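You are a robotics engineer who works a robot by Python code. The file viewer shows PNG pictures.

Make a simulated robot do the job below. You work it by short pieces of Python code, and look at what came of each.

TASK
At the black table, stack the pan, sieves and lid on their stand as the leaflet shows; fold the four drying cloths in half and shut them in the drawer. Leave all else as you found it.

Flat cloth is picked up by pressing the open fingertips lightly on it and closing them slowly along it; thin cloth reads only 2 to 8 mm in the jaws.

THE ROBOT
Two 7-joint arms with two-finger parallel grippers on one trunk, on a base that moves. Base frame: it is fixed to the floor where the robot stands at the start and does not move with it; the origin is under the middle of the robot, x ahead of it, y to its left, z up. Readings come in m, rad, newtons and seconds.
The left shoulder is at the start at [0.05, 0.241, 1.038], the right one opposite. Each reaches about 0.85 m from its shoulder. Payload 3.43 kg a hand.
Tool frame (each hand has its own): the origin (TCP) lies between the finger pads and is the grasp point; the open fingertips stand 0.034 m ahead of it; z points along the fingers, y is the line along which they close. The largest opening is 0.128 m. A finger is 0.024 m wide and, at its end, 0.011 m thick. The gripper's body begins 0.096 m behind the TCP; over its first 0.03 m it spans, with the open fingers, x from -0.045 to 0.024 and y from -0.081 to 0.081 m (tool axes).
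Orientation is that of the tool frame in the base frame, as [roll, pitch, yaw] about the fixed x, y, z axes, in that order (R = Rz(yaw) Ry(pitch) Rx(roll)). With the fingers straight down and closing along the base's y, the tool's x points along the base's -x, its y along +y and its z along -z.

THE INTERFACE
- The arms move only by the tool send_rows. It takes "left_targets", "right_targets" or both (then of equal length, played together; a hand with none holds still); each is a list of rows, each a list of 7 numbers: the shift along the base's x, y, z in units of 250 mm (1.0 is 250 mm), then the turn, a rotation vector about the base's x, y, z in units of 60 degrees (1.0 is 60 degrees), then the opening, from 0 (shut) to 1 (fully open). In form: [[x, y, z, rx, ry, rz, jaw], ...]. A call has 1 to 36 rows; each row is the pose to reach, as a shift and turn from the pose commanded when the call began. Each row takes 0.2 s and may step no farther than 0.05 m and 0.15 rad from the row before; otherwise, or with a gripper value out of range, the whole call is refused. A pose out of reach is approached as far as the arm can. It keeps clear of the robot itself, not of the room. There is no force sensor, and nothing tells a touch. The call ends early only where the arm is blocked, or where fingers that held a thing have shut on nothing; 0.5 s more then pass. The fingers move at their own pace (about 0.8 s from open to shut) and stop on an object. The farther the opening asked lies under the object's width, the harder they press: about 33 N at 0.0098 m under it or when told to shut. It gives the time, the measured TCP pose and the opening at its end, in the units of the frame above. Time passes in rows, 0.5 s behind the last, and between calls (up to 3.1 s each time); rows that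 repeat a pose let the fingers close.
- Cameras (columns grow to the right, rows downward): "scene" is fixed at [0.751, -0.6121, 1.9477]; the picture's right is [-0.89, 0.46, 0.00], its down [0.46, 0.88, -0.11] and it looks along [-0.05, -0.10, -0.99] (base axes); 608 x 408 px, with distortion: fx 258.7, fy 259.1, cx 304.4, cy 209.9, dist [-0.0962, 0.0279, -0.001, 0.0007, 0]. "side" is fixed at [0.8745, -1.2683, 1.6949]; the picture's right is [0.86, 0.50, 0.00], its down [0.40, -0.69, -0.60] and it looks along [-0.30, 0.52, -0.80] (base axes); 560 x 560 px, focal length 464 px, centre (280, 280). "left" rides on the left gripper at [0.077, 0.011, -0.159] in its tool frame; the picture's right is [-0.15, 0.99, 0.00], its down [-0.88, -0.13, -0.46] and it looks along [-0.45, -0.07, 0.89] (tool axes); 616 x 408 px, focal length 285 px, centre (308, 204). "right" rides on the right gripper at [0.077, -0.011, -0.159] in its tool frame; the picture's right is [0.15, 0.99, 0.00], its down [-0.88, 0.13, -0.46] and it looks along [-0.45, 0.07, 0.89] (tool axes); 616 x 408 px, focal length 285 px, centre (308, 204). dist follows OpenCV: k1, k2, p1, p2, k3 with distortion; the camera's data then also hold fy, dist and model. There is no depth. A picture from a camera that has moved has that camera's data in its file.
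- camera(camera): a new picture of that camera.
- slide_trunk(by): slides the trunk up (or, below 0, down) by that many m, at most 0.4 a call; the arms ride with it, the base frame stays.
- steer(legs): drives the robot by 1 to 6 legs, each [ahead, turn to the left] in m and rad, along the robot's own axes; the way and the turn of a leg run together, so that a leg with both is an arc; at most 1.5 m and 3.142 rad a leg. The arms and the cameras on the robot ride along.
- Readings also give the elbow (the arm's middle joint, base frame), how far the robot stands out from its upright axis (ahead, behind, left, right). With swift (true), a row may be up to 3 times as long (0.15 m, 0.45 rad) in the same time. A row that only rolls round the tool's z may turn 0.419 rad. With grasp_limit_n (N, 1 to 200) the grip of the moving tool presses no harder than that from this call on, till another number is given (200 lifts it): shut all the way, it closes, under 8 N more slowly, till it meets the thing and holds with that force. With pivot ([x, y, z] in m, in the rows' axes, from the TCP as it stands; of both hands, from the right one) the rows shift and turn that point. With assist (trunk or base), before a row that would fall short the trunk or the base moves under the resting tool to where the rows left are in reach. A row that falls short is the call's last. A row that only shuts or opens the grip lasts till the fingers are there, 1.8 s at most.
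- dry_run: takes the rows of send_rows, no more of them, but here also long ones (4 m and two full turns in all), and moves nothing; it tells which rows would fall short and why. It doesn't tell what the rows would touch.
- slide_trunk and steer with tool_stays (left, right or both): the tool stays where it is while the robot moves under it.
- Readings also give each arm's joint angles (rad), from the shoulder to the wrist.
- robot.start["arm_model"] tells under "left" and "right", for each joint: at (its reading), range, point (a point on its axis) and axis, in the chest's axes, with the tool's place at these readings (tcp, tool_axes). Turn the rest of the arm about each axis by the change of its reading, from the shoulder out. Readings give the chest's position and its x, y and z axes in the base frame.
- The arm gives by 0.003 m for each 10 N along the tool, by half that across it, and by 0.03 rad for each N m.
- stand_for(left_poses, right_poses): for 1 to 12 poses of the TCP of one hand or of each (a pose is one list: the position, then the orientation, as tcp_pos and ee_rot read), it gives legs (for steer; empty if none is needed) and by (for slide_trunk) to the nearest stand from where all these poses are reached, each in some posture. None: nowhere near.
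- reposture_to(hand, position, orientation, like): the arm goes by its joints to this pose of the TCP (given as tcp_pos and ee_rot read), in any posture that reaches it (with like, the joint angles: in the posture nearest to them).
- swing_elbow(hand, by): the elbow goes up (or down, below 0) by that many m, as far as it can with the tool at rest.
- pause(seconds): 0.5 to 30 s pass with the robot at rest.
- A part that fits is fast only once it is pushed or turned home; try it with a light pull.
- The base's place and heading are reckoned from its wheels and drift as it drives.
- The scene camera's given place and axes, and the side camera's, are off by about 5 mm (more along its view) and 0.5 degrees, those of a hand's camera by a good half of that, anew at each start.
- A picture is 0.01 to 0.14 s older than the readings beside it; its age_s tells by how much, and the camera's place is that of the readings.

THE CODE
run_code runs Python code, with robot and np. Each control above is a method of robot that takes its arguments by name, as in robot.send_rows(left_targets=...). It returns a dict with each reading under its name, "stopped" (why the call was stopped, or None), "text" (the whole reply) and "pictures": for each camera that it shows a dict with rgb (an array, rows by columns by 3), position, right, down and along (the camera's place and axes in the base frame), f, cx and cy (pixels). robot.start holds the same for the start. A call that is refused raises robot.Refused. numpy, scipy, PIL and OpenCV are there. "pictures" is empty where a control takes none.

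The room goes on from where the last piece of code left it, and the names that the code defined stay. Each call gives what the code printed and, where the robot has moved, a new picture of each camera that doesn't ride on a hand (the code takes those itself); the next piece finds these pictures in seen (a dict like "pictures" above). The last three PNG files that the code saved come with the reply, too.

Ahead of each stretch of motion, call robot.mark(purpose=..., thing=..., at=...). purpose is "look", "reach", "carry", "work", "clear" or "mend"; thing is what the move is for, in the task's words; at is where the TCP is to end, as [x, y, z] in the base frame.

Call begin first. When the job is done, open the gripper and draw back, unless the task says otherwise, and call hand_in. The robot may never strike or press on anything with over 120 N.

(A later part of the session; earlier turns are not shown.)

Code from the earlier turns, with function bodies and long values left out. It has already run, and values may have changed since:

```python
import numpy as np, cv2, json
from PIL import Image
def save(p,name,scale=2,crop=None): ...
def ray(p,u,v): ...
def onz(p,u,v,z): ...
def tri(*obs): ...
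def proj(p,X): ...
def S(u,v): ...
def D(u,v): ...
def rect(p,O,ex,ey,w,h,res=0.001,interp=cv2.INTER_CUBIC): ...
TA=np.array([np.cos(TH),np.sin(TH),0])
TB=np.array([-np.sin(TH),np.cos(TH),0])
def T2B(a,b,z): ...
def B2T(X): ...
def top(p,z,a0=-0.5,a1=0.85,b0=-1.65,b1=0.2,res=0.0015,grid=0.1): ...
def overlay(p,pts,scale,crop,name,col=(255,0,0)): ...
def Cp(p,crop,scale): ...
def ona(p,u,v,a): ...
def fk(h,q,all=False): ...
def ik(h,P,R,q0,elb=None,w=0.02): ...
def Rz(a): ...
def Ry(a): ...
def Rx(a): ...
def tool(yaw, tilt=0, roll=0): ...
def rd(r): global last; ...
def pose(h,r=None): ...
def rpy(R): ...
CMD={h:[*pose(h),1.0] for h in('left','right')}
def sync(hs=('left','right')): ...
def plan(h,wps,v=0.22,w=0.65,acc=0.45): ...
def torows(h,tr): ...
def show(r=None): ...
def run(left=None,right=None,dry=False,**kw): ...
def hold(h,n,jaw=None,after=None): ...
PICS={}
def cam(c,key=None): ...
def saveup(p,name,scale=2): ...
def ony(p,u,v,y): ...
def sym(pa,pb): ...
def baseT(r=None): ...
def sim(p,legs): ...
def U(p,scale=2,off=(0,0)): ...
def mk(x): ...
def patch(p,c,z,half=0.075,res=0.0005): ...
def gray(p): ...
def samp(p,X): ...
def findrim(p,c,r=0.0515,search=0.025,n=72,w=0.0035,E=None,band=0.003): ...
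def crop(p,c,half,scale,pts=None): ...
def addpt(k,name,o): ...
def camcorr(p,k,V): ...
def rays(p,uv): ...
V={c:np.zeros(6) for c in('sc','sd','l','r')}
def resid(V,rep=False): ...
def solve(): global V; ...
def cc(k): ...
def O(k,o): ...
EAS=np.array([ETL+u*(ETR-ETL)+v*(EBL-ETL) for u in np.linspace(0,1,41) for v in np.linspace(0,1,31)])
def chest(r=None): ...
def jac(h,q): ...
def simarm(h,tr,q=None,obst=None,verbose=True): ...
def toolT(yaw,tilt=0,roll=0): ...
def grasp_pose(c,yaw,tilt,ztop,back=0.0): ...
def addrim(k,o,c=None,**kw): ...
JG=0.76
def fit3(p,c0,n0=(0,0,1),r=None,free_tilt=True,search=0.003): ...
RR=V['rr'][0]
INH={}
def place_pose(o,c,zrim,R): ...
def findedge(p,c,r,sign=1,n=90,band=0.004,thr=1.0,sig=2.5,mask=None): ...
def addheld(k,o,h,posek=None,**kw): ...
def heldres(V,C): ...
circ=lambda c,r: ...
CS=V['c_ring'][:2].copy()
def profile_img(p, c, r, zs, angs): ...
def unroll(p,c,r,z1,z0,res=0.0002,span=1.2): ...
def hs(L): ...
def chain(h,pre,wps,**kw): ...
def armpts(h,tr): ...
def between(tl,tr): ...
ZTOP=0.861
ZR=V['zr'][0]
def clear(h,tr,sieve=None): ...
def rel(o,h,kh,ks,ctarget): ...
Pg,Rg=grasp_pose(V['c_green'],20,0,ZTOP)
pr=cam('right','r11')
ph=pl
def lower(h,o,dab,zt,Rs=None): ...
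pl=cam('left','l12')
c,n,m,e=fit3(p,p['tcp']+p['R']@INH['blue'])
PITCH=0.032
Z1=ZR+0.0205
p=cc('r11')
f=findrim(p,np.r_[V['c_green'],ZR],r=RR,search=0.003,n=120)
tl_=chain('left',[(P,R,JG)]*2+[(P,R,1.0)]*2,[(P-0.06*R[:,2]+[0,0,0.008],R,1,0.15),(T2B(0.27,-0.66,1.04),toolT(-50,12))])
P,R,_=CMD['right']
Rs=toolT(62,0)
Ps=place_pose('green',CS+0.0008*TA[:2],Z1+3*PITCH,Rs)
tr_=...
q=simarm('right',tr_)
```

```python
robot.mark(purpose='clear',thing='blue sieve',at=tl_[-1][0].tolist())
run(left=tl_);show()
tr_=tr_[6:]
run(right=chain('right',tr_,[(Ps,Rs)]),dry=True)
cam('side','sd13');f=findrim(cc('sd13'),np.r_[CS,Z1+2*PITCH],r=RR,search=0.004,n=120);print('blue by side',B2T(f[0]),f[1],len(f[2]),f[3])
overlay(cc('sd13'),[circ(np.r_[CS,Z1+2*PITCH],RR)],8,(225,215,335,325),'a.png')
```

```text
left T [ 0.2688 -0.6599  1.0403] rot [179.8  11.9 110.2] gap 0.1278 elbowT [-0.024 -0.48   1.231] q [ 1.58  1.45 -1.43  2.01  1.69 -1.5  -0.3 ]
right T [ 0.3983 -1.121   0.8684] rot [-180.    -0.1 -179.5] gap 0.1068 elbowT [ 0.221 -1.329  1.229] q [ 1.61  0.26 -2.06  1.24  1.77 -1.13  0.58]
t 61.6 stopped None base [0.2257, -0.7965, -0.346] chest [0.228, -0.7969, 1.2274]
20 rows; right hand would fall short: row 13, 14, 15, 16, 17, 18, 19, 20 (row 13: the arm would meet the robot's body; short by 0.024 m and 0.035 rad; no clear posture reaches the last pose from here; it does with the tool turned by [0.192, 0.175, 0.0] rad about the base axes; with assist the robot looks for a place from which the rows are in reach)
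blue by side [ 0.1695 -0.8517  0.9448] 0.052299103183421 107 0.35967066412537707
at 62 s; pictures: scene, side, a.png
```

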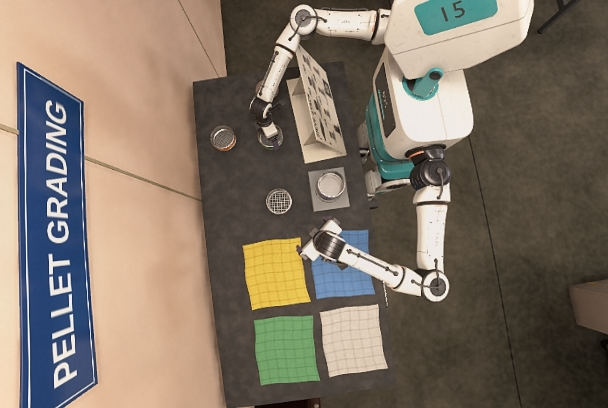

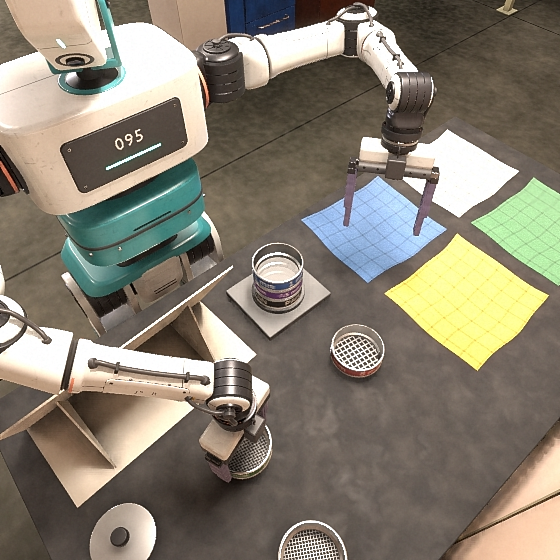

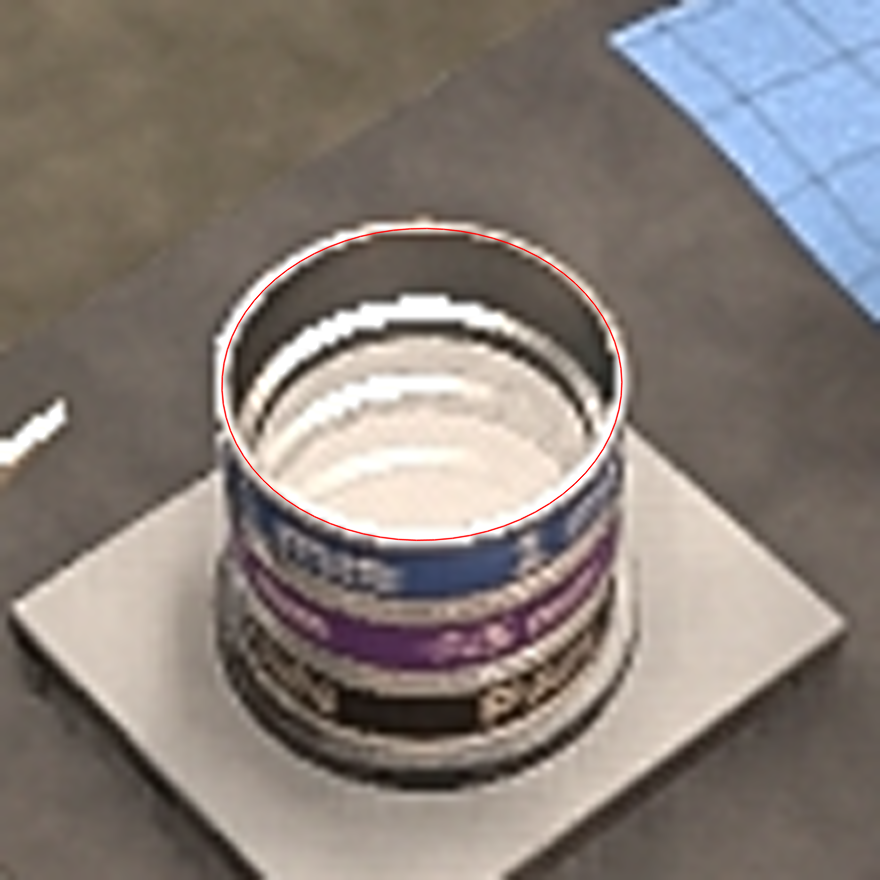

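```python
c,M=chest()
def turned(tr,deg):
    Rr=Rz(-np.radians(deg));return [(Rr@(P-c)+c,Rr@R,j) for P,R,j in tr]
full=chain('right',tr_,[(Ps,Rs)])
for deg in(5,8,11):
    t=turned(full[8:],deg);print(deg);simarm('right',t);run(right=t,dry=True)
    for tilt in(24,28,32):
        Po,Rog=grasp_pose(V['c_orange'],10,tilt,ZTOP);E=(EAS-c)@Rz(-np.radians(deg)).T+c
        simarm('right',turned(chain('right',full,[(T2B(0.35,-0.95,1.12),toolT(40,15)),(Po-0.08*Rog[:,2],Rog),(Po,Rog)])[8:],deg),obst=E)
```

```text
5
right 12 rows; arm clr 0.117 hand clr 0.045 err 0.0000 q [ 1.86 -0.27 -1.83  1.51  1.89 -1.26  0.69] elbowT [ 0.2   -1.167  1.306] lim margin 0.13
12 rows; every row is in reach
right 31 rows; arm clr 0.033 hand clr 0.071 err 0.0000 q [ 1.41  0.12 -1.93  0.45  1.72 -0.86  0.29] elbowT [ 0.221 -1.285  1.171] lim margin 0.42
right 31 rows; arm clr 0.043 hand clr 0.071 err 0.0000 q [ 1.45  0.22 -1.98  0.68  1.61 -0.75  0.48] elbowT [ 0.22  -1.316  1.181] lim margin 0.58
right 31 rows; arm clr 0.045 hand clr 0.071 err 0.0000 q [ 1.47  0.28 -2.04  0.83  1.49 -0.66  0.66] elbowT [ 0.217 -1.335  1.188] lim margin 0.53
8
right 12 rows; arm clr 0.112 hand clr 0.030 err 0.0000 q [ 1.87 -0.21 -1.85  1.56  1.88 -1.25  0.73] elbowT [ 0.204 -1.183  1.31 ] lim margin 0.19
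12 rows; every row is in reach
right 31 rows; arm clr 0.046 hand clr 0.071 err 0.0000 q [ 1.45  0.26 -1.98  0.65  1.68 -0.83  0.42] elbowT [ 0.218 -1.329  1.184] lim margin 0.59
right 31 rows; arm clr 0.054 hand clr 0.071 err 0.0000 q [ 1.48  0.33 -2.02  0.81  1.57 -0.73  0.58] elbowT [ 0.214 -1.35   1.192] lim margin 0.54
right 31 rows; arm clr 0.055 hand clr 0.071 err 0.0000 q [ 1.5   0.37 -2.08  0.94  1.44 -0.65  0.75] elbowT [ 0.21  -1.364  1.198] lim margin 0.49
11
right 12 rows; arm clr 0.106 hand clr 0.017 err 0.0000 q [ 1.88 -0.16 -1.86  1.6   1.88 -1.24  0.78] elbowT [ 0.207 -1.199  1.313] lim margin 0.24
12 rows; every row is in reach
right 31 rows; arm clr 0.058 hand clr 0.071 err 0.0000 q [ 1.49  0.37 -2.01  0.79  1.65 -0.8   0.51] elbowT [ 0.21  -1.363  1.194] lim margin 0.55
right 31 rows; arm clr 0.064 hand clr 0.071 err 0.0000 q [ 1.51  0.43 -2.06  0.92  1.53 -0.72  0.66] elbowT [ 0.205 -1.379  1.201] lim margin 0.51
right 31 rows; arm clr 0.065 hand clr 0.071 err 0.0000 q [ 1.53  0.46 -2.11  1.03  1.39 -0.64  0.83] elbowT [ 0.2   -1.391  1.206] lim margin 0.46
at 62 s; pictures: scene, side
```

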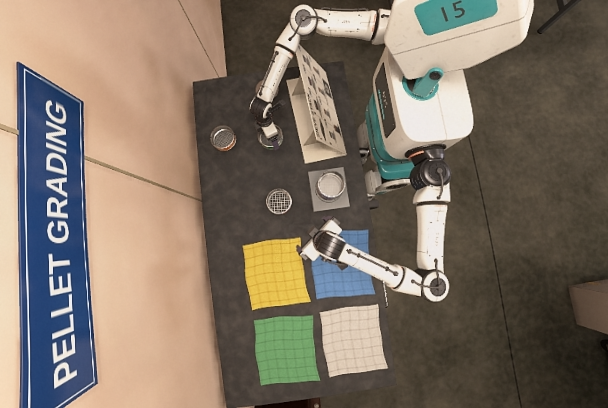

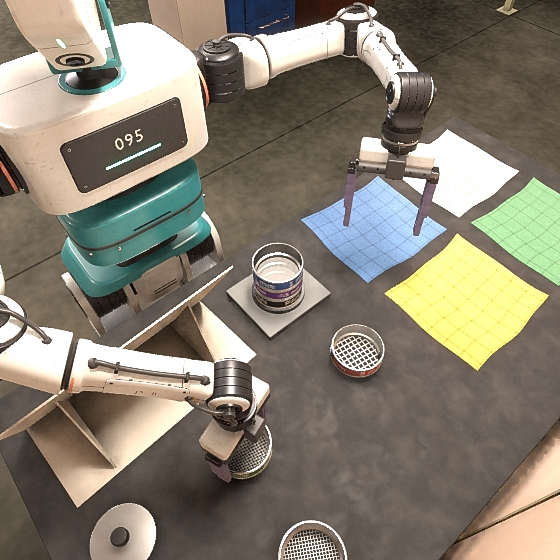

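```python
sync(['right']);P,R,_=CMD['right']
robot.mark(purpose='carry',thing='green sieve',at=Ps.tolist())
run(right=plan('right',[(P+[0,0,0.16],R)]))
rd(robot.steer(legs=[[0,0.145]]));sync();show();print(baseT())
pr=cam('right','r14');pl=cam('left','l14');cam('side','sd14');cam('scene','sc14');saveup(pr,'r.png',1.5);saveup(pl,'l.png',1.5)
p=cc('r14');c_,n,m,e=fit3(p,p['tcp']+p['R']@INH['green']);print('in tool',p['R'].T@(c_-p['tcp']),n,m,e)
for k,o in(('r14','orange'),('r14','red'),('l14','red')):
    f=findrim(cc(k),np.r_[V['c_'+o],ZR],r=RR,search=0.01)
    if f: print(k,o,(B2T(f[0])-B2T(np.r_[V['c_'+o],ZR]))*1000,f[1],len(f[2]))
f=findrim(cc('sd14'),pr['tcp']+pr['R']@INH['green'],r=RR,search=0.01);print('side held',(B2T(f[0])-B2T(pr['tcp']+pr['R']@INH['green']))*1000,f[1],len(f[2]))
```

```text
left T [ 0.2111 -0.6057  1.04  ] rot [179.7  11.9 118.5] gap 0.1278 elbowT [-0.105 -0.469  1.23 ] q [ 1.58  1.45 -1.43  2.01  1.69 -1.5  -0.3 ]
right T [ 0.4064 -1.0429  1.0287] rot [ 179.9   -0.1 -171.2] gap 0.1068 elbowT [ 0.248 -1.294  1.31 ] q [ 1.87  0.32 -1.93  1.33  1.92 -1.4   0.57]
t 65.1 stopped None base [0.2288, -0.7959, -0.202] chest [0.2277, -0.7968, 1.2273]
[-0.1326 -1.0243  0.1392]
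in tool [-0.0003  0.0006  0.0092] [-0.0002  0.009   1.    ] 98 0.3250545622491008
r14 orange [-0.7247  0.9016  0.    ] 0.05189132977767684 33
r14 red [-0.0058  0.7561  0.    ] 0.0520849896116947 35
l14 red [-0.2328 -0.5384  0.    ] 0.052363482456487184 37
side held [-0.0482  0.6411  0.    ] 0.05160984065127936 32
at 65 s; pictures: scene, side, r.png, l.png
```

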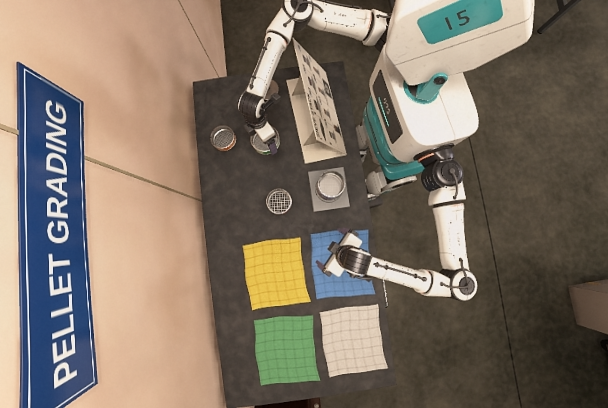

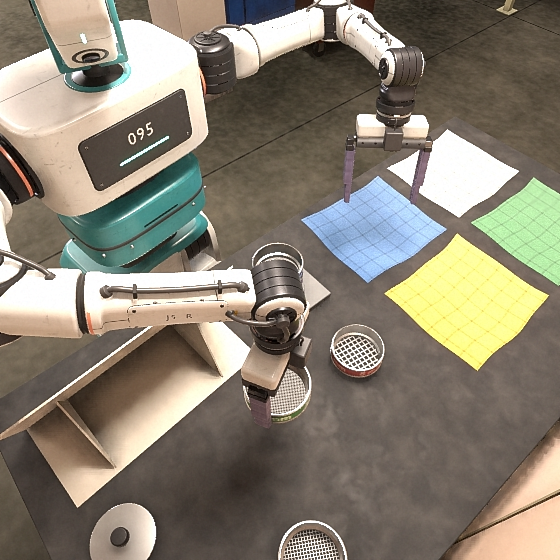

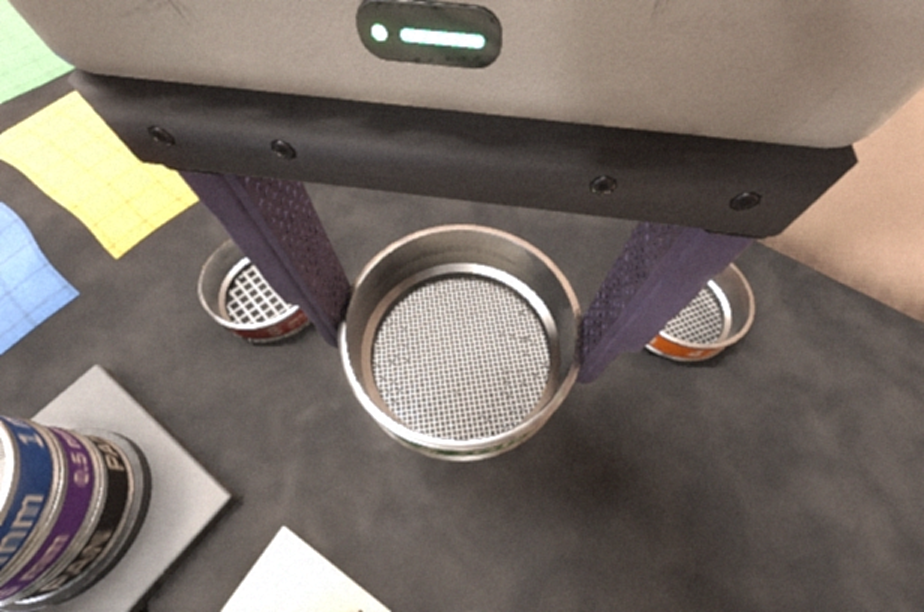

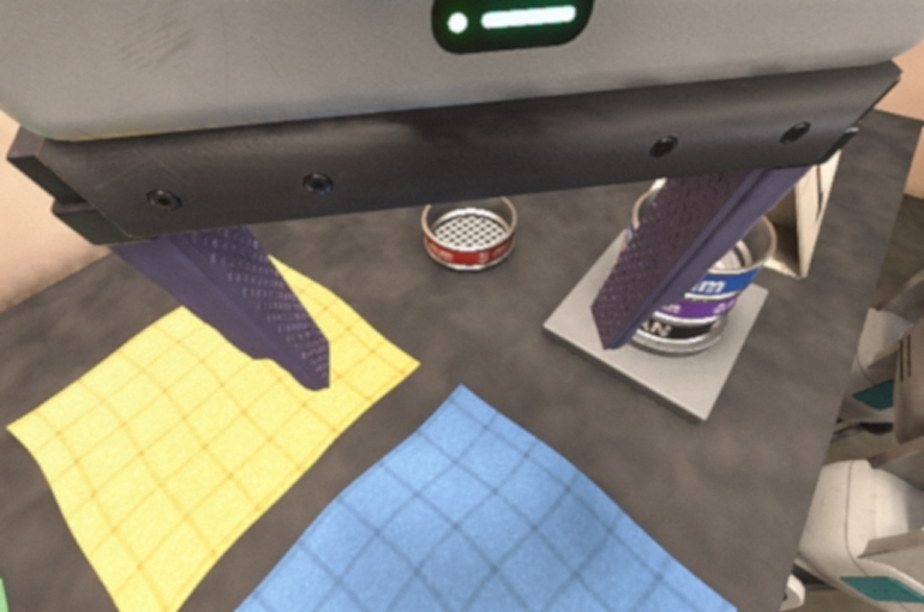

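```python
INH['green']=np.array([0.0002,0.0004,0.0083])
Rs=toolT(62,0);Ps=place_pose('green',CS+0.001*TA[:2]+0.0005*TB[:2],Z1+3*PITCH,Rs);print(B2T(Ps))
tr_=plan('right',[(T2B(0.33,-0.91,1.055),toolT(47,0)),(Ps+[0,0,0.06]+0.03*TA,toolT(60,0)),(Ps+[0,0,0.04],Rs,None,0.1)])
simarm('right',tr_);clear('right',chain('right',tr_,[(Ps,Rs)]))
robot.mark(purpose='carry',thing='green sieve',at=Ps.tolist())
run(right=tr_);show()
pr=cam('right','r15');cam('side','sd15');saveup(pr,'r.png')
d=rel('green','right','r15','sd15',np.r_[CS,Z1+2*PITCH])
ph=pr;overlay(cc('sd15'),[circ(ph['tcp']+ph['R']@INH['green'],RR),circ(np.r_[CS,Z1+2*PITCH],RR)],8,(225,205,335,315),'a.png')
```

```text
[ 0.1715 -0.8516  0.9851]
right 11 rows; arm clr 0.158 hand clr 0.087 err 0.0000 q [ 1.92 -0.19 -1.77  1.55  1.93 -1.32  0.72] elbowT [ 0.221 -1.141  1.328] lim margin 0.22
 easel {'upper': (0.162, 0), 'fore': (0.128, 13), 'wrist': (0.095, 13), 'body': (0.073, 13), 'cam': (0.094, 13), 'f+': (0.116, 3), 'f-': (0.086, 13)} part 0.079 other arm 0.080 chest 0.082
left T [ 0.2111 -0.6056  1.04  ] rot [179.7  11.9 118.5] gap 0.1278 elbowT [-0.105 -0.469  1.23 ] q [ 1.58  1.45 -1.43  2.01  1.69 -1.5  -0.3 ]
right T [ 0.1714 -0.8521  1.0253] rot [ 179.9    0.1 -137.7] gap 0.1068 elbowT [ 0.221 -1.142  1.326] q [ 1.92 -0.18 -1.77  1.56  1.92 -1.33  0.73]
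t 67.7 stopped None base [0.2288, -0.7959, -0.202] chest [0.2277, -0.7967, 1.2273]
r15 held [ 0.1707 -0.8524  1.017 ] 78 0.0515 (model [ 0.171 -0.852  1.017] ) below [ 0.171  -0.8512  0.9448] 70 0.0534 held-below mm [-0.3 -1.2]
sd15 held [ 0.1694 -0.8527  1.017 ] 61 0.0518 (model [ 0.171 -0.852  1.017] ) below [ 0.1693 -0.8517  0.9448] 62 0.0525 held-below mm [ 0.1 -1. ]
held 3d in tool [-0.0018  0.0011  0.011 ] model [0.0002 0.0004 0.0083] normal [-0.0022  0.013   0.9999]
at 68 s; pictures: scene, side, r.png, a.png
```

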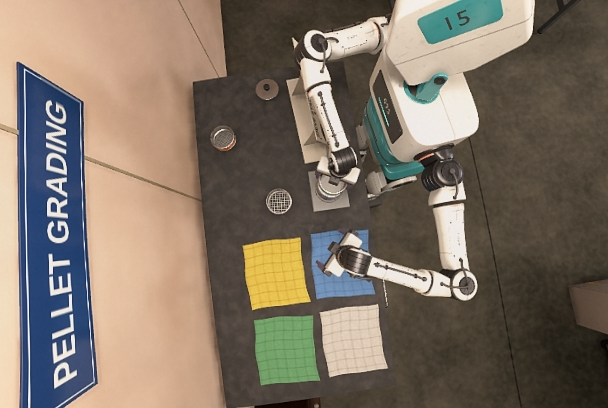

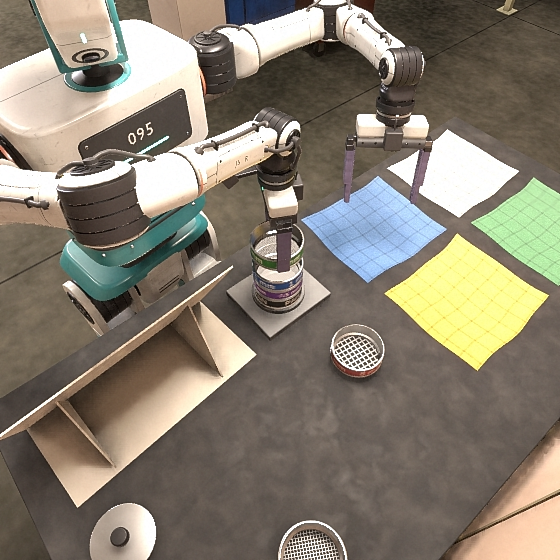

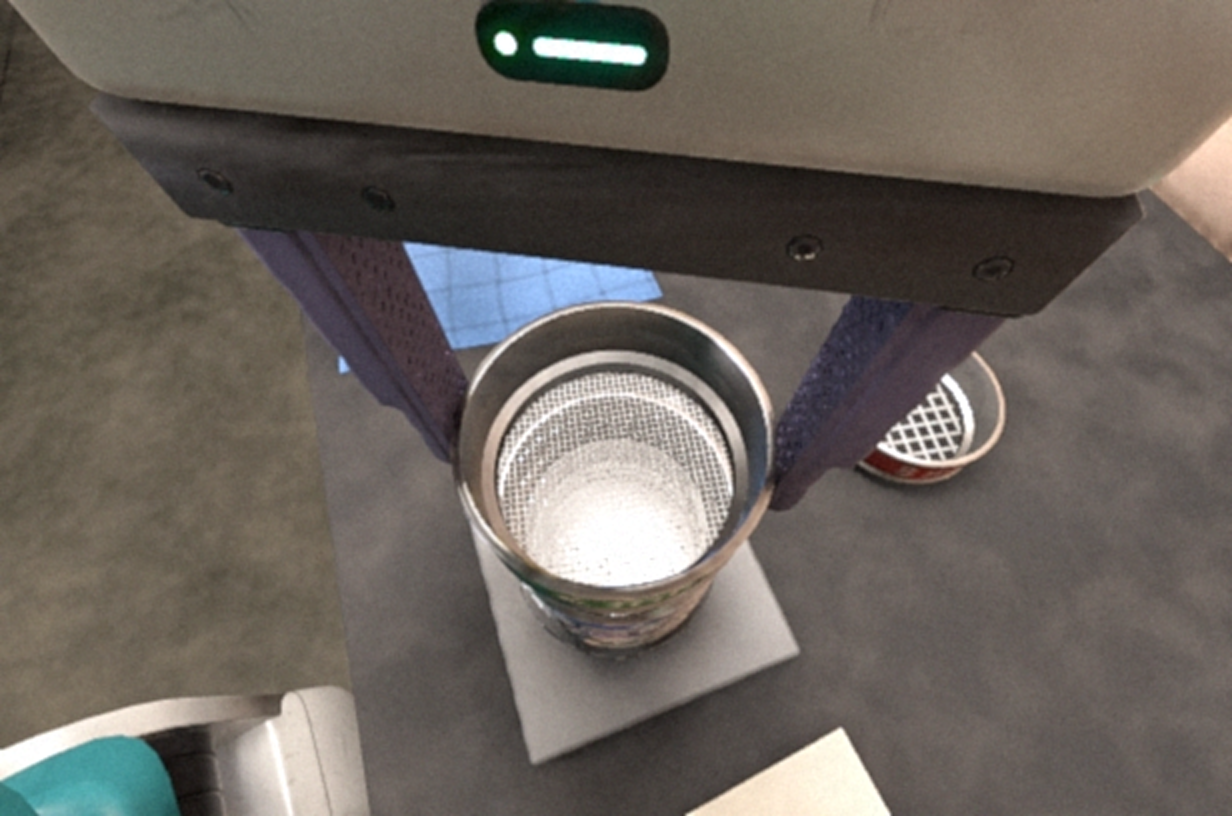

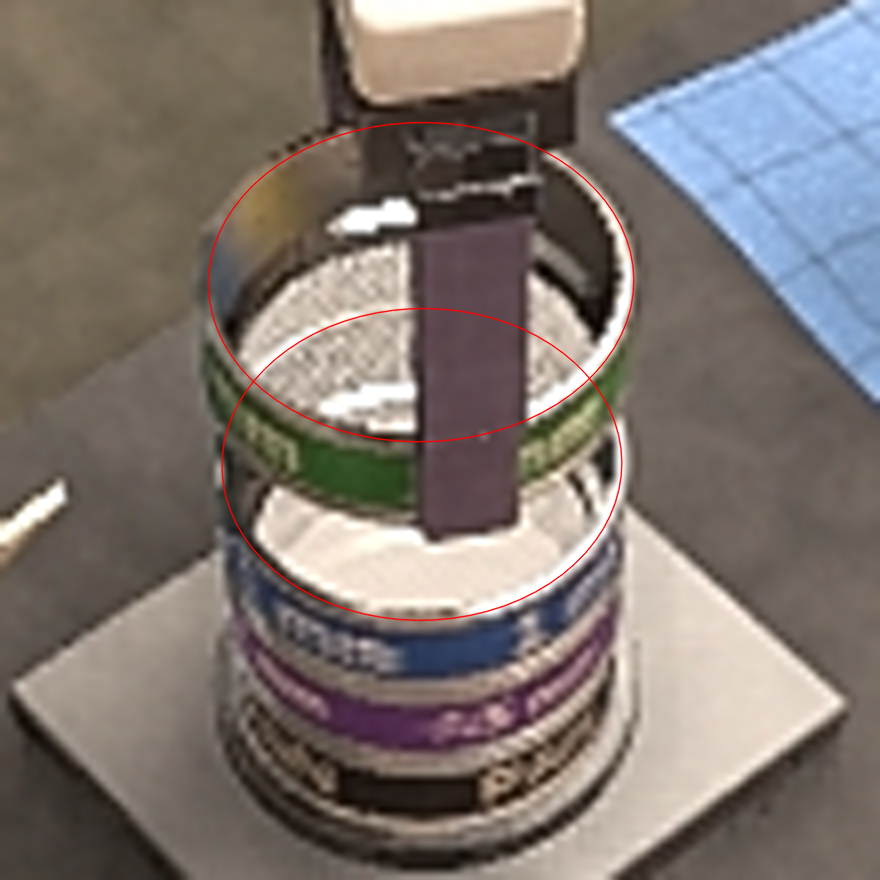

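```python
lower('right','green sieve',(0.0,0.001),0.9838)
pr=cam('right','r16');cam('side','sd16');saveup(pr,'r.png',1.5)
p=cc('r16');c,n,m,e=fit3(p,p['tcp']+p['R']@INH['green']);print('in tool',p['R'].T@(c-p['tcp']),n,m,e,B2T(c))
cam('left','l16')
Image.fromarray(hs([unroll(cc('sd16'),np.r_[CS,0],0.0535,0.99,0.835,0.0003),unroll(cc('l16'),np.r_[CS,0],0.0535,0.99,0.835,0.0003)])).save('a.png')
```

```text
left T [ 0.2109 -0.6059  1.0405] rot [179.6  11.9 118.5] gap 0.1278 elbowT [-0.105 -0.469  1.23 ] q [ 1.58  1.45 -1.43  2.01  1.69 -1.5  -0.3 ]
right T [ 0.1715 -0.8509  0.9863] rot [ 179.9    0.  -137.7] gap 0.1068 elbowT [ 0.224 -1.134  1.309] q [ 1.86 -0.21 -1.84  1.56  1.88 -1.26  0.74]
t 69.4 stopped None base [0.2288, -0.796, -0.202] chest [0.2271, -0.7969, 1.2272]
dev mm [0.1031 0.2039 2.5   ] 7
in tool [-0.0015  0.0008  0.0109] [0.0031 0.0048 1.    ] 70 0.20056311600233576 [ 0.1715 -0.8491  0.9754]
at 69 s; pictures: scene, side, r.png, a.png
```

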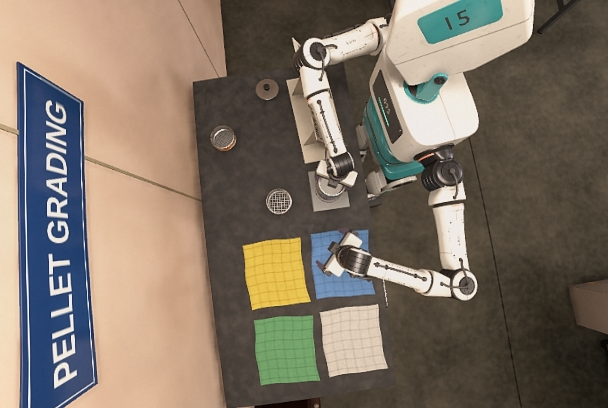

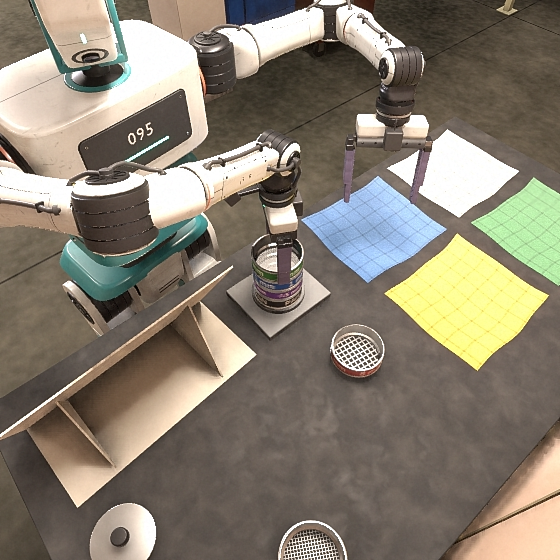

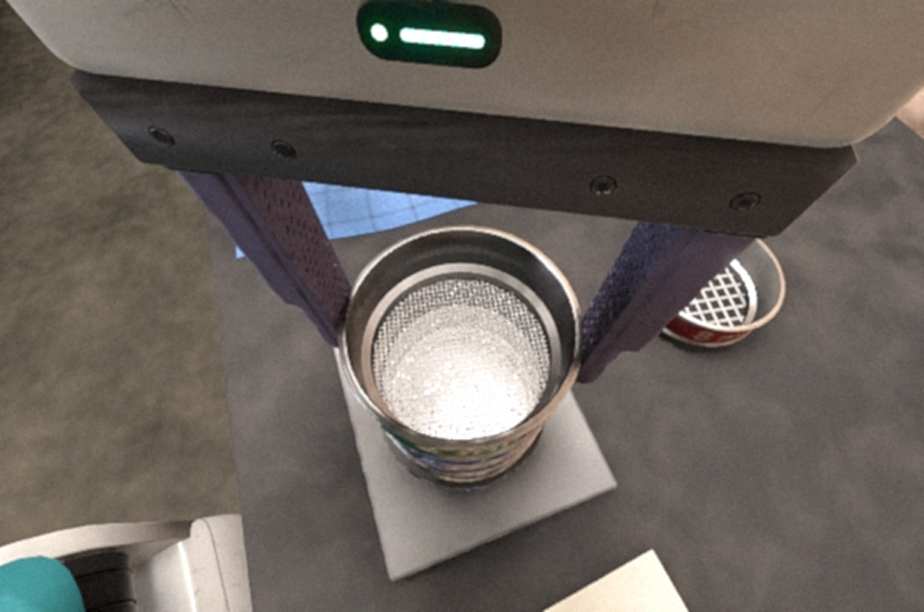

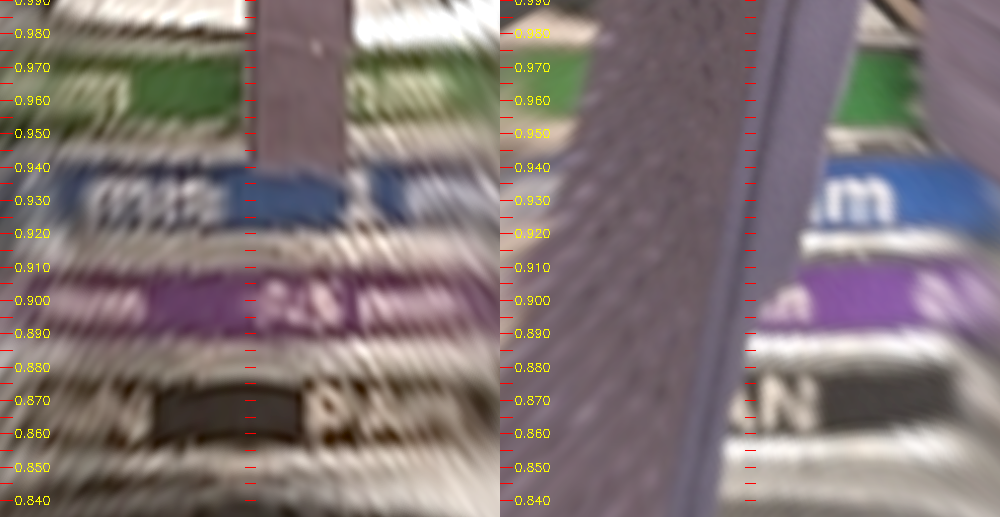

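```python
P,R,_=CMD['right'];P=P+[0,0,0.0015]
Po,Rog=grasp_pose(V['c_orange'],8,28,ZTOP)
tr_=chain('right',[(P,R,1.0)]*3,[(P+[0,0,0.055],R,1,0.15),(T2B(0.30,-0.885,1.065),toolT(48,8)),(T2B(0.49,-1.07,1.02),toolT(18,22)),(Po-0.065*Rog[:,2],Rog),(Po,Rog,1,0.12)])
tr_+=hold('right',1,after=tr_)+hold('right',3,JG,tr_)
q=simarm('right',tr_);clear('right',tr_)
INH['orange']=Rog.T@(np.r_[V['c_orange'],ZR]-Po)
Rs=toolT(72,28);Ps=place_pose('orange',CS+0.001*TA[:2]+0.001*TB[:2],Z1+4*PITCH,Rs);print(B2T(Ps))
t2=chain('right',tr_,[(Po+[0,0,0.06]-0.02*TA,Rog),(T2B(0.47,-1.06,1.03),toolT(22,28)),(T2B(0.33,-0.91,1.09),toolT(48,28)),(Ps+[0,0,0.065]+0.035*TA,toolT(68,28)),(Ps+[0,0,0.04],Rs,None,0.1),(Ps,Rs)])
simarm('right',t2);clear('right',t2);run(right=t2,dry=True)
```

```text
right 27 rows; arm clr 0.056 hand clr 0.073 err 0.0000 q [ 1.49  0.32 -2.05  0.82  1.56 -0.73  0.64] elbowT [ 0.257 -1.296  1.194] lim margin 0.52
 easel {'upper': (0.056, 23), 'fore': (0.058, 23), 'wrist': (0.095, 0), 'body': (0.073, 0), 'cam': (0.094, 0), 'f+': (0.124, 10), 'f-': (0.086, 0)} part 0.072 other arm 0.085 chest 0.083
[ 0.1698 -0.8551  1.0187]
right 47 rows; arm clr 0.056 hand clr 0.040 err 0.0000 q [ 1.97  0.07 -1.87  2.05  1.38 -0.84  1.  ] elbowT [ 0.236 -1.219  1.342] lim margin 0.46
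 easel {'upper': (0.056, 23), 'fore': (0.058, 23), 'wrist': (0.063, 46), 'body': (0.04, 46), 'cam': (0.074, 46), 'f+': (0.111, 37), 'f-': (0.055, 46)} part 0.069 other arm 0.085 chest 0.047
47 rows; every row is in reach
at 69 s; pictures: scene, side
```

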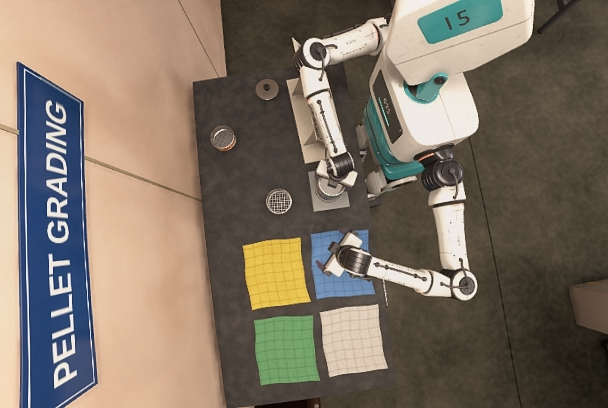

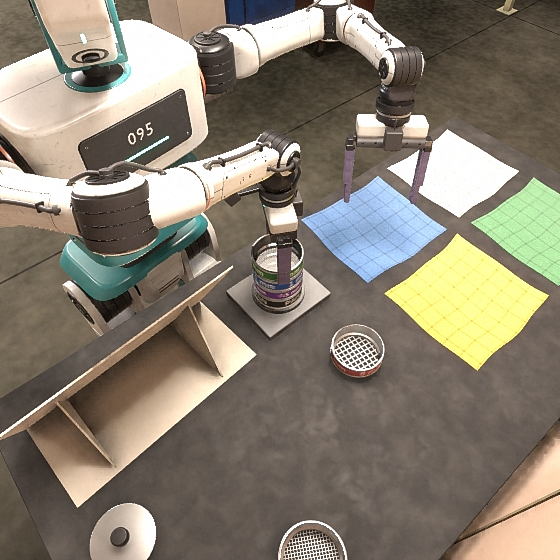

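```python
robot.mark(purpose='reach',thing='orange sieve',at=Po.tolist())
run(right=tr_);show();print(B2T(Po))
pr=cam('right','r17');cam('side','sd17');saveup(pr,'r.png',1.5)
p=cc('r17');f=findrim(p,np.r_[V['c_orange'],ZR],r=RR,search=0.003,n=120);print(B2T(f[0]),f[1],B2T(np.r_[V['c_orange'],0]))
INH['orange']=p['R'].T@(f[0]-p['tcp']);print(INH['orange'])
f=findrim(cc('sd17'),np.r_[CS,Z1+3*PITCH],r=RR,search=0.004,n=120);print('green by side',B2T(f[0]),f[1],len(f[2]),f[3])
```

```text
left T [ 0.2111 -0.6057  1.0401] rot [179.7  11.9 118.5] gap 0.1278 elbowT [-0.105 -0.469  1.23 ] q [ 1.58  1.45 -1.43  2.01  1.69 -1.5  -0.3 ]
right T [ 0.6063 -1.1412  0.8697] rot [-179.8   27.9  168.4] gap 0.1064 elbowT [ 0.256 -1.297  1.191] q [ 1.48  0.33 -2.02  0.82  1.53 -0.75  0.65]
t 75.4 stopped None base [0.2288, -0.796, -0.202] chest [0.2276, -0.7968, 1.2264]
[ 0.6068 -1.1415  0.8702]
[ 0.6098 -1.1404  0.8603] 0.05170915953518666 [ 0.611  -1.1409  0.    ]
[0.0012 0.0003 0.0099]
green by side [ 0.1691 -0.8516  0.9768] 0.0521082499480853 100 0.38603986920774686
at 75 s; pictures: scene, side, r.png
```

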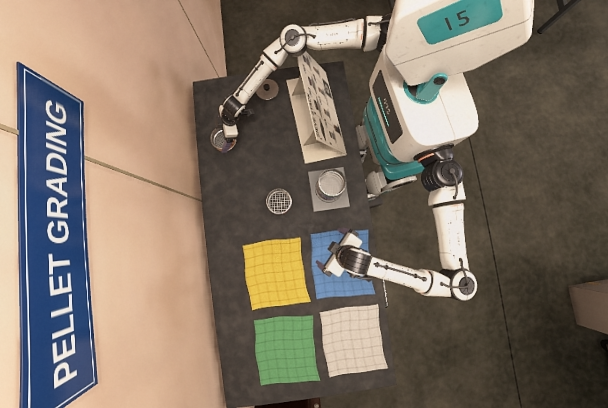

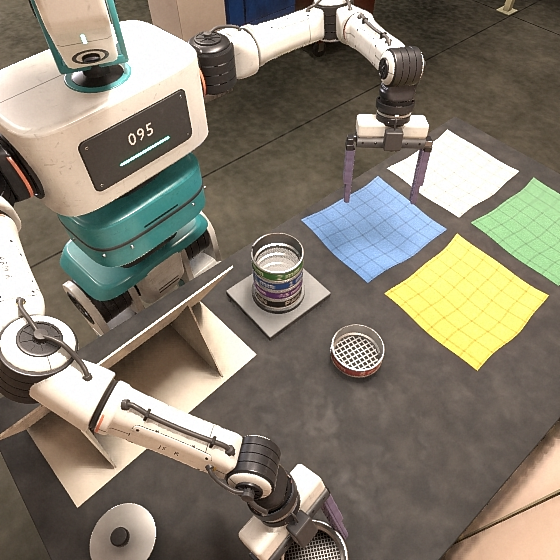

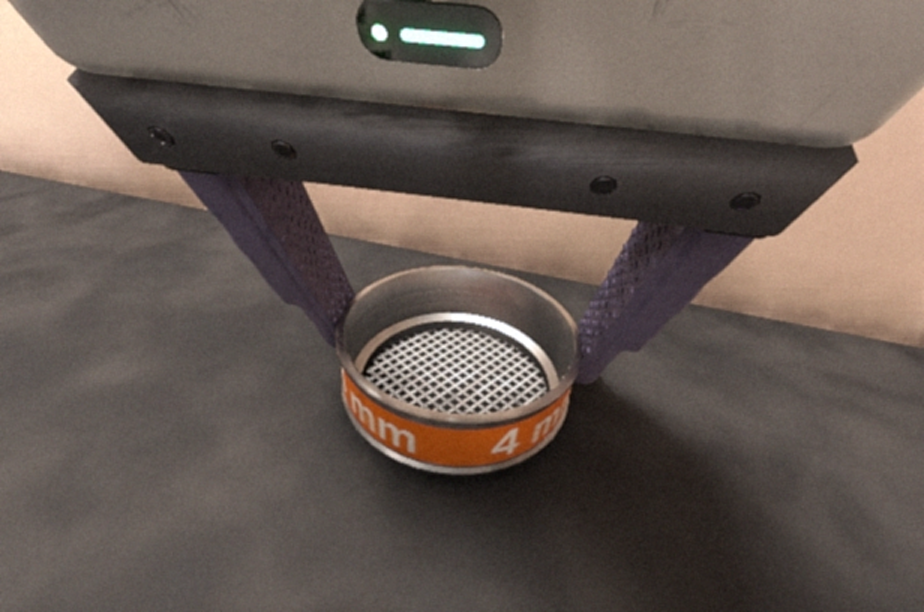

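```python
INH['orange']=np.array([0.0007,0.0003,0.0102])
Rs=toolT(72,27.9);Ps=place_pose('orange',CS+0.001*TA[:2]+0.001*TB[:2],Z1+4*PITCH,Rs);print(B2T(Ps))
sync(['right']);P,R,_=CMD['right']
tr_=plan('right',[(P+[0,0,0.06]-0.02*TA,R),(T2B(0.47,-1.06,1.03),toolT(22,27.9)),(T2B(0.33,-0.91,1.09),toolT(48,27.9)),(Ps+[0,0,0.065]+0.035*TA,toolT(68,27.9)),(Ps+[0,0,0.04],Rs,None,0.1)])
robot.mark(purpose='carry',thing='orange sieve',at=Ps.tolist())
run(right=tr_);show()
pr=cam('right','r18');cam('side','sd18');saveup(pr,'r.png',1.5)
d=rel('orange','right','r18','sd18',np.r_[CS,Z1+3*PITCH])
ph=pr;overlay(cc('sd18'),[circ(ph['tcp']+ph['R']@INH['orange'],RR),circ(np.r_[CS,Z1+3*PITCH],RR)],8,(225,195,335,305),'a.png')
```

```text
[ 0.1701 -0.8551  1.0182]
left T [ 0.211  -0.6056  1.04  ] rot [179.7  11.9 118.5] gap 0.1278 elbowT [-0.105 -0.469  1.231] q [ 1.58  1.45 -1.43  2.01  1.69 -1.5  -0.3 ]
right T [ 0.1704 -0.8546  1.0586] rot [-180.    27.8 -127.4] gap 0.1064 elbowT [ 0.233 -1.23   1.356] q [ 2.01  0.11 -1.78  2.04  1.51 -0.91  0.91]
t 79.3 stopped None base [0.2288, -0.7959, -0.202] chest [0.2276, -0.7967, 1.2278]
r18 held [ 0.1711 -0.8491  1.0493] 79 0.0513 (model [ 0.1714 -0.8505  1.0493] ) below [ 0.1704 -0.849   0.9768] 70 0.0515 held-below mm [ 0.7 -0.1]
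sd18 held [ 0.1707 -0.8519  1.0493] 59 0.0512 (model [ 0.1714 -0.8505  1.0493] ) below [ 0.169  -0.8518  0.9768] 42 0.0525 held-below mm [ 1.7 -0.1]
held 3d in tool [-0.0006  0.0011  0.0128] model [0.0007 0.0003 0.0102] normal [0.0082 0.0016 1.    ]
at 79 s; pictures: scene, side, r.png, a.png
```

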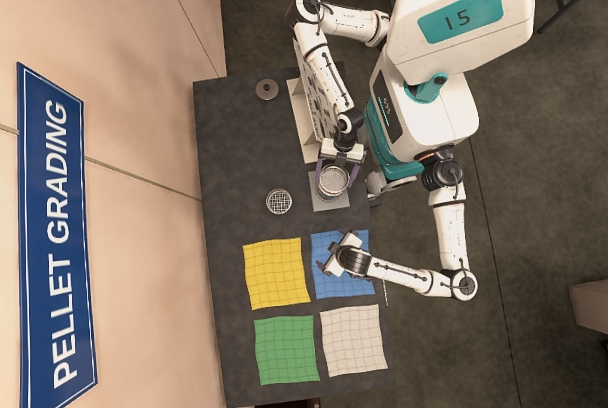

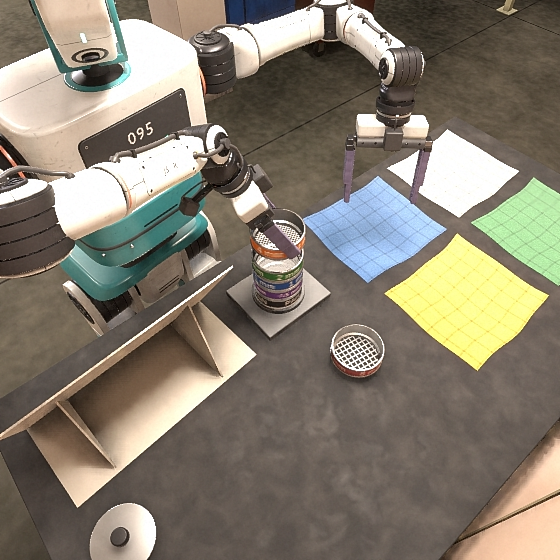

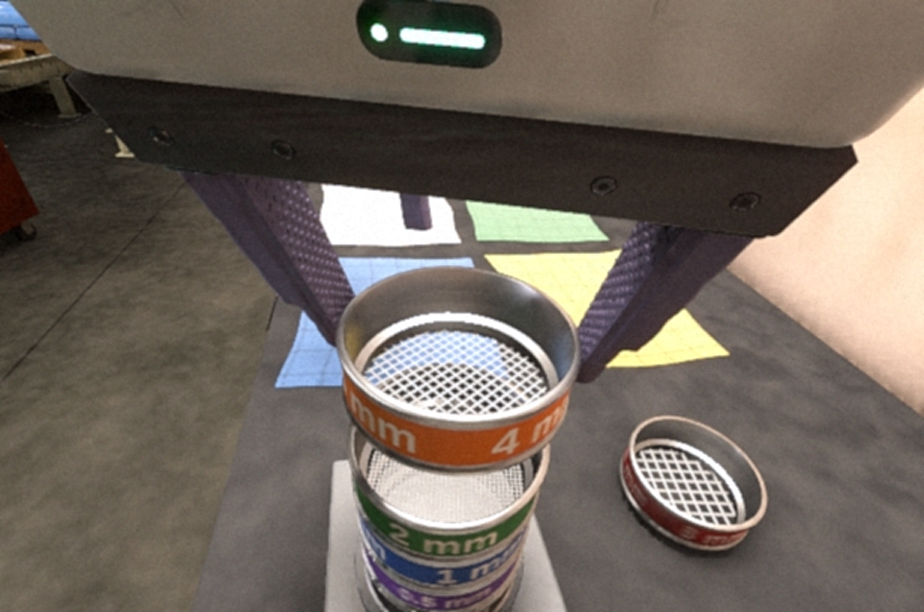

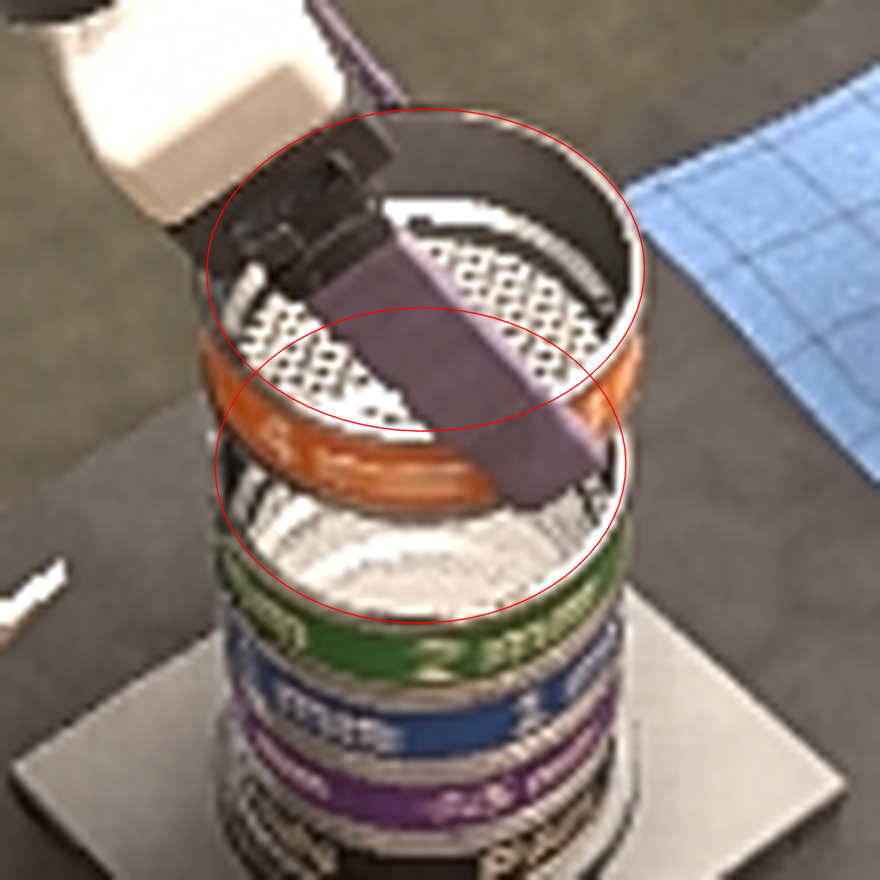

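```python
lower('right','orange sieve',(-0.001,0.0),1.0178)
pr=cam('right','r19');cam('side','sd19')
p=cc('r19');c,n,m,e=fit3(p,p['tcp']+p['R']@INH['orange']);print('in tool',p['R'].T@(c-p['tcp']),n,m,e,B2T(c))
Image.fromarray(hs([unroll(cc('sd19'),np.r_[CS,0],0.0535,1.02,0.835,0.0003),unroll(cc('r19'),np.r_[CS,0],0.0535,1.02,0.835,0.0003)])).save('a.png')
Image.fromarray(np.hstack([patch(cc(k),(0.392,-1.352),0.833,0.08,0.0004) for k in('sd0','sc0','r3','r11')])).save('b.png')
ims=[]
for k in('sd0','sc0','r3','l11'):
    q=proj(cc(k),T2B(0.392,-1.352,0.835))[0];half={'sd0':45,'sc0':22,'r3':45,'l11':22}[k]
    im=np.pad(PICS[k]['rgb'],((60,60),(60,60),(0,0)))[int(q[1])+60-half:int(q[1])+60+half,int(q[0])+60-half:int(q[0])+60+half]
    ims.append(cv2.resize(im,(400,400),interpolation=cv2.INTER_CUBIC))
Image.fromarray(np.hstack(ims)).save('c.png')
```

```text
left T [ 0.2111 -0.6057  1.0403] rot [179.7  11.9 118.5] gap 0.1278 elbowT [-0.105 -0.469  1.231] q [ 1.58  1.45 -1.43  2.01  1.69 -1.5  -0.3 ]
right T [ 0.1698 -0.8541  1.0203] rot [-180.    28.  -127.4] gap 0.1064 elbowT [ 0.238 -1.22   1.34 ] q [ 1.96  0.08 -1.86  2.05  1.37 -0.86  0.99]
t 80.9 stopped None base [0.2288, -0.796, -0.202] chest [0.2275, -0.7969, 1.2277]
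dev mm [0.4223 0.4316 2.5   ] 7
in tool [-0.0005  0.001   0.0126] [ 0.0067 -0.0011  1.    ] 72 0.3384566161529557 [ 0.1708 -0.8478  1.0094]
at 81 s; pictures: scene, side, a.png, b.png, c.png
```

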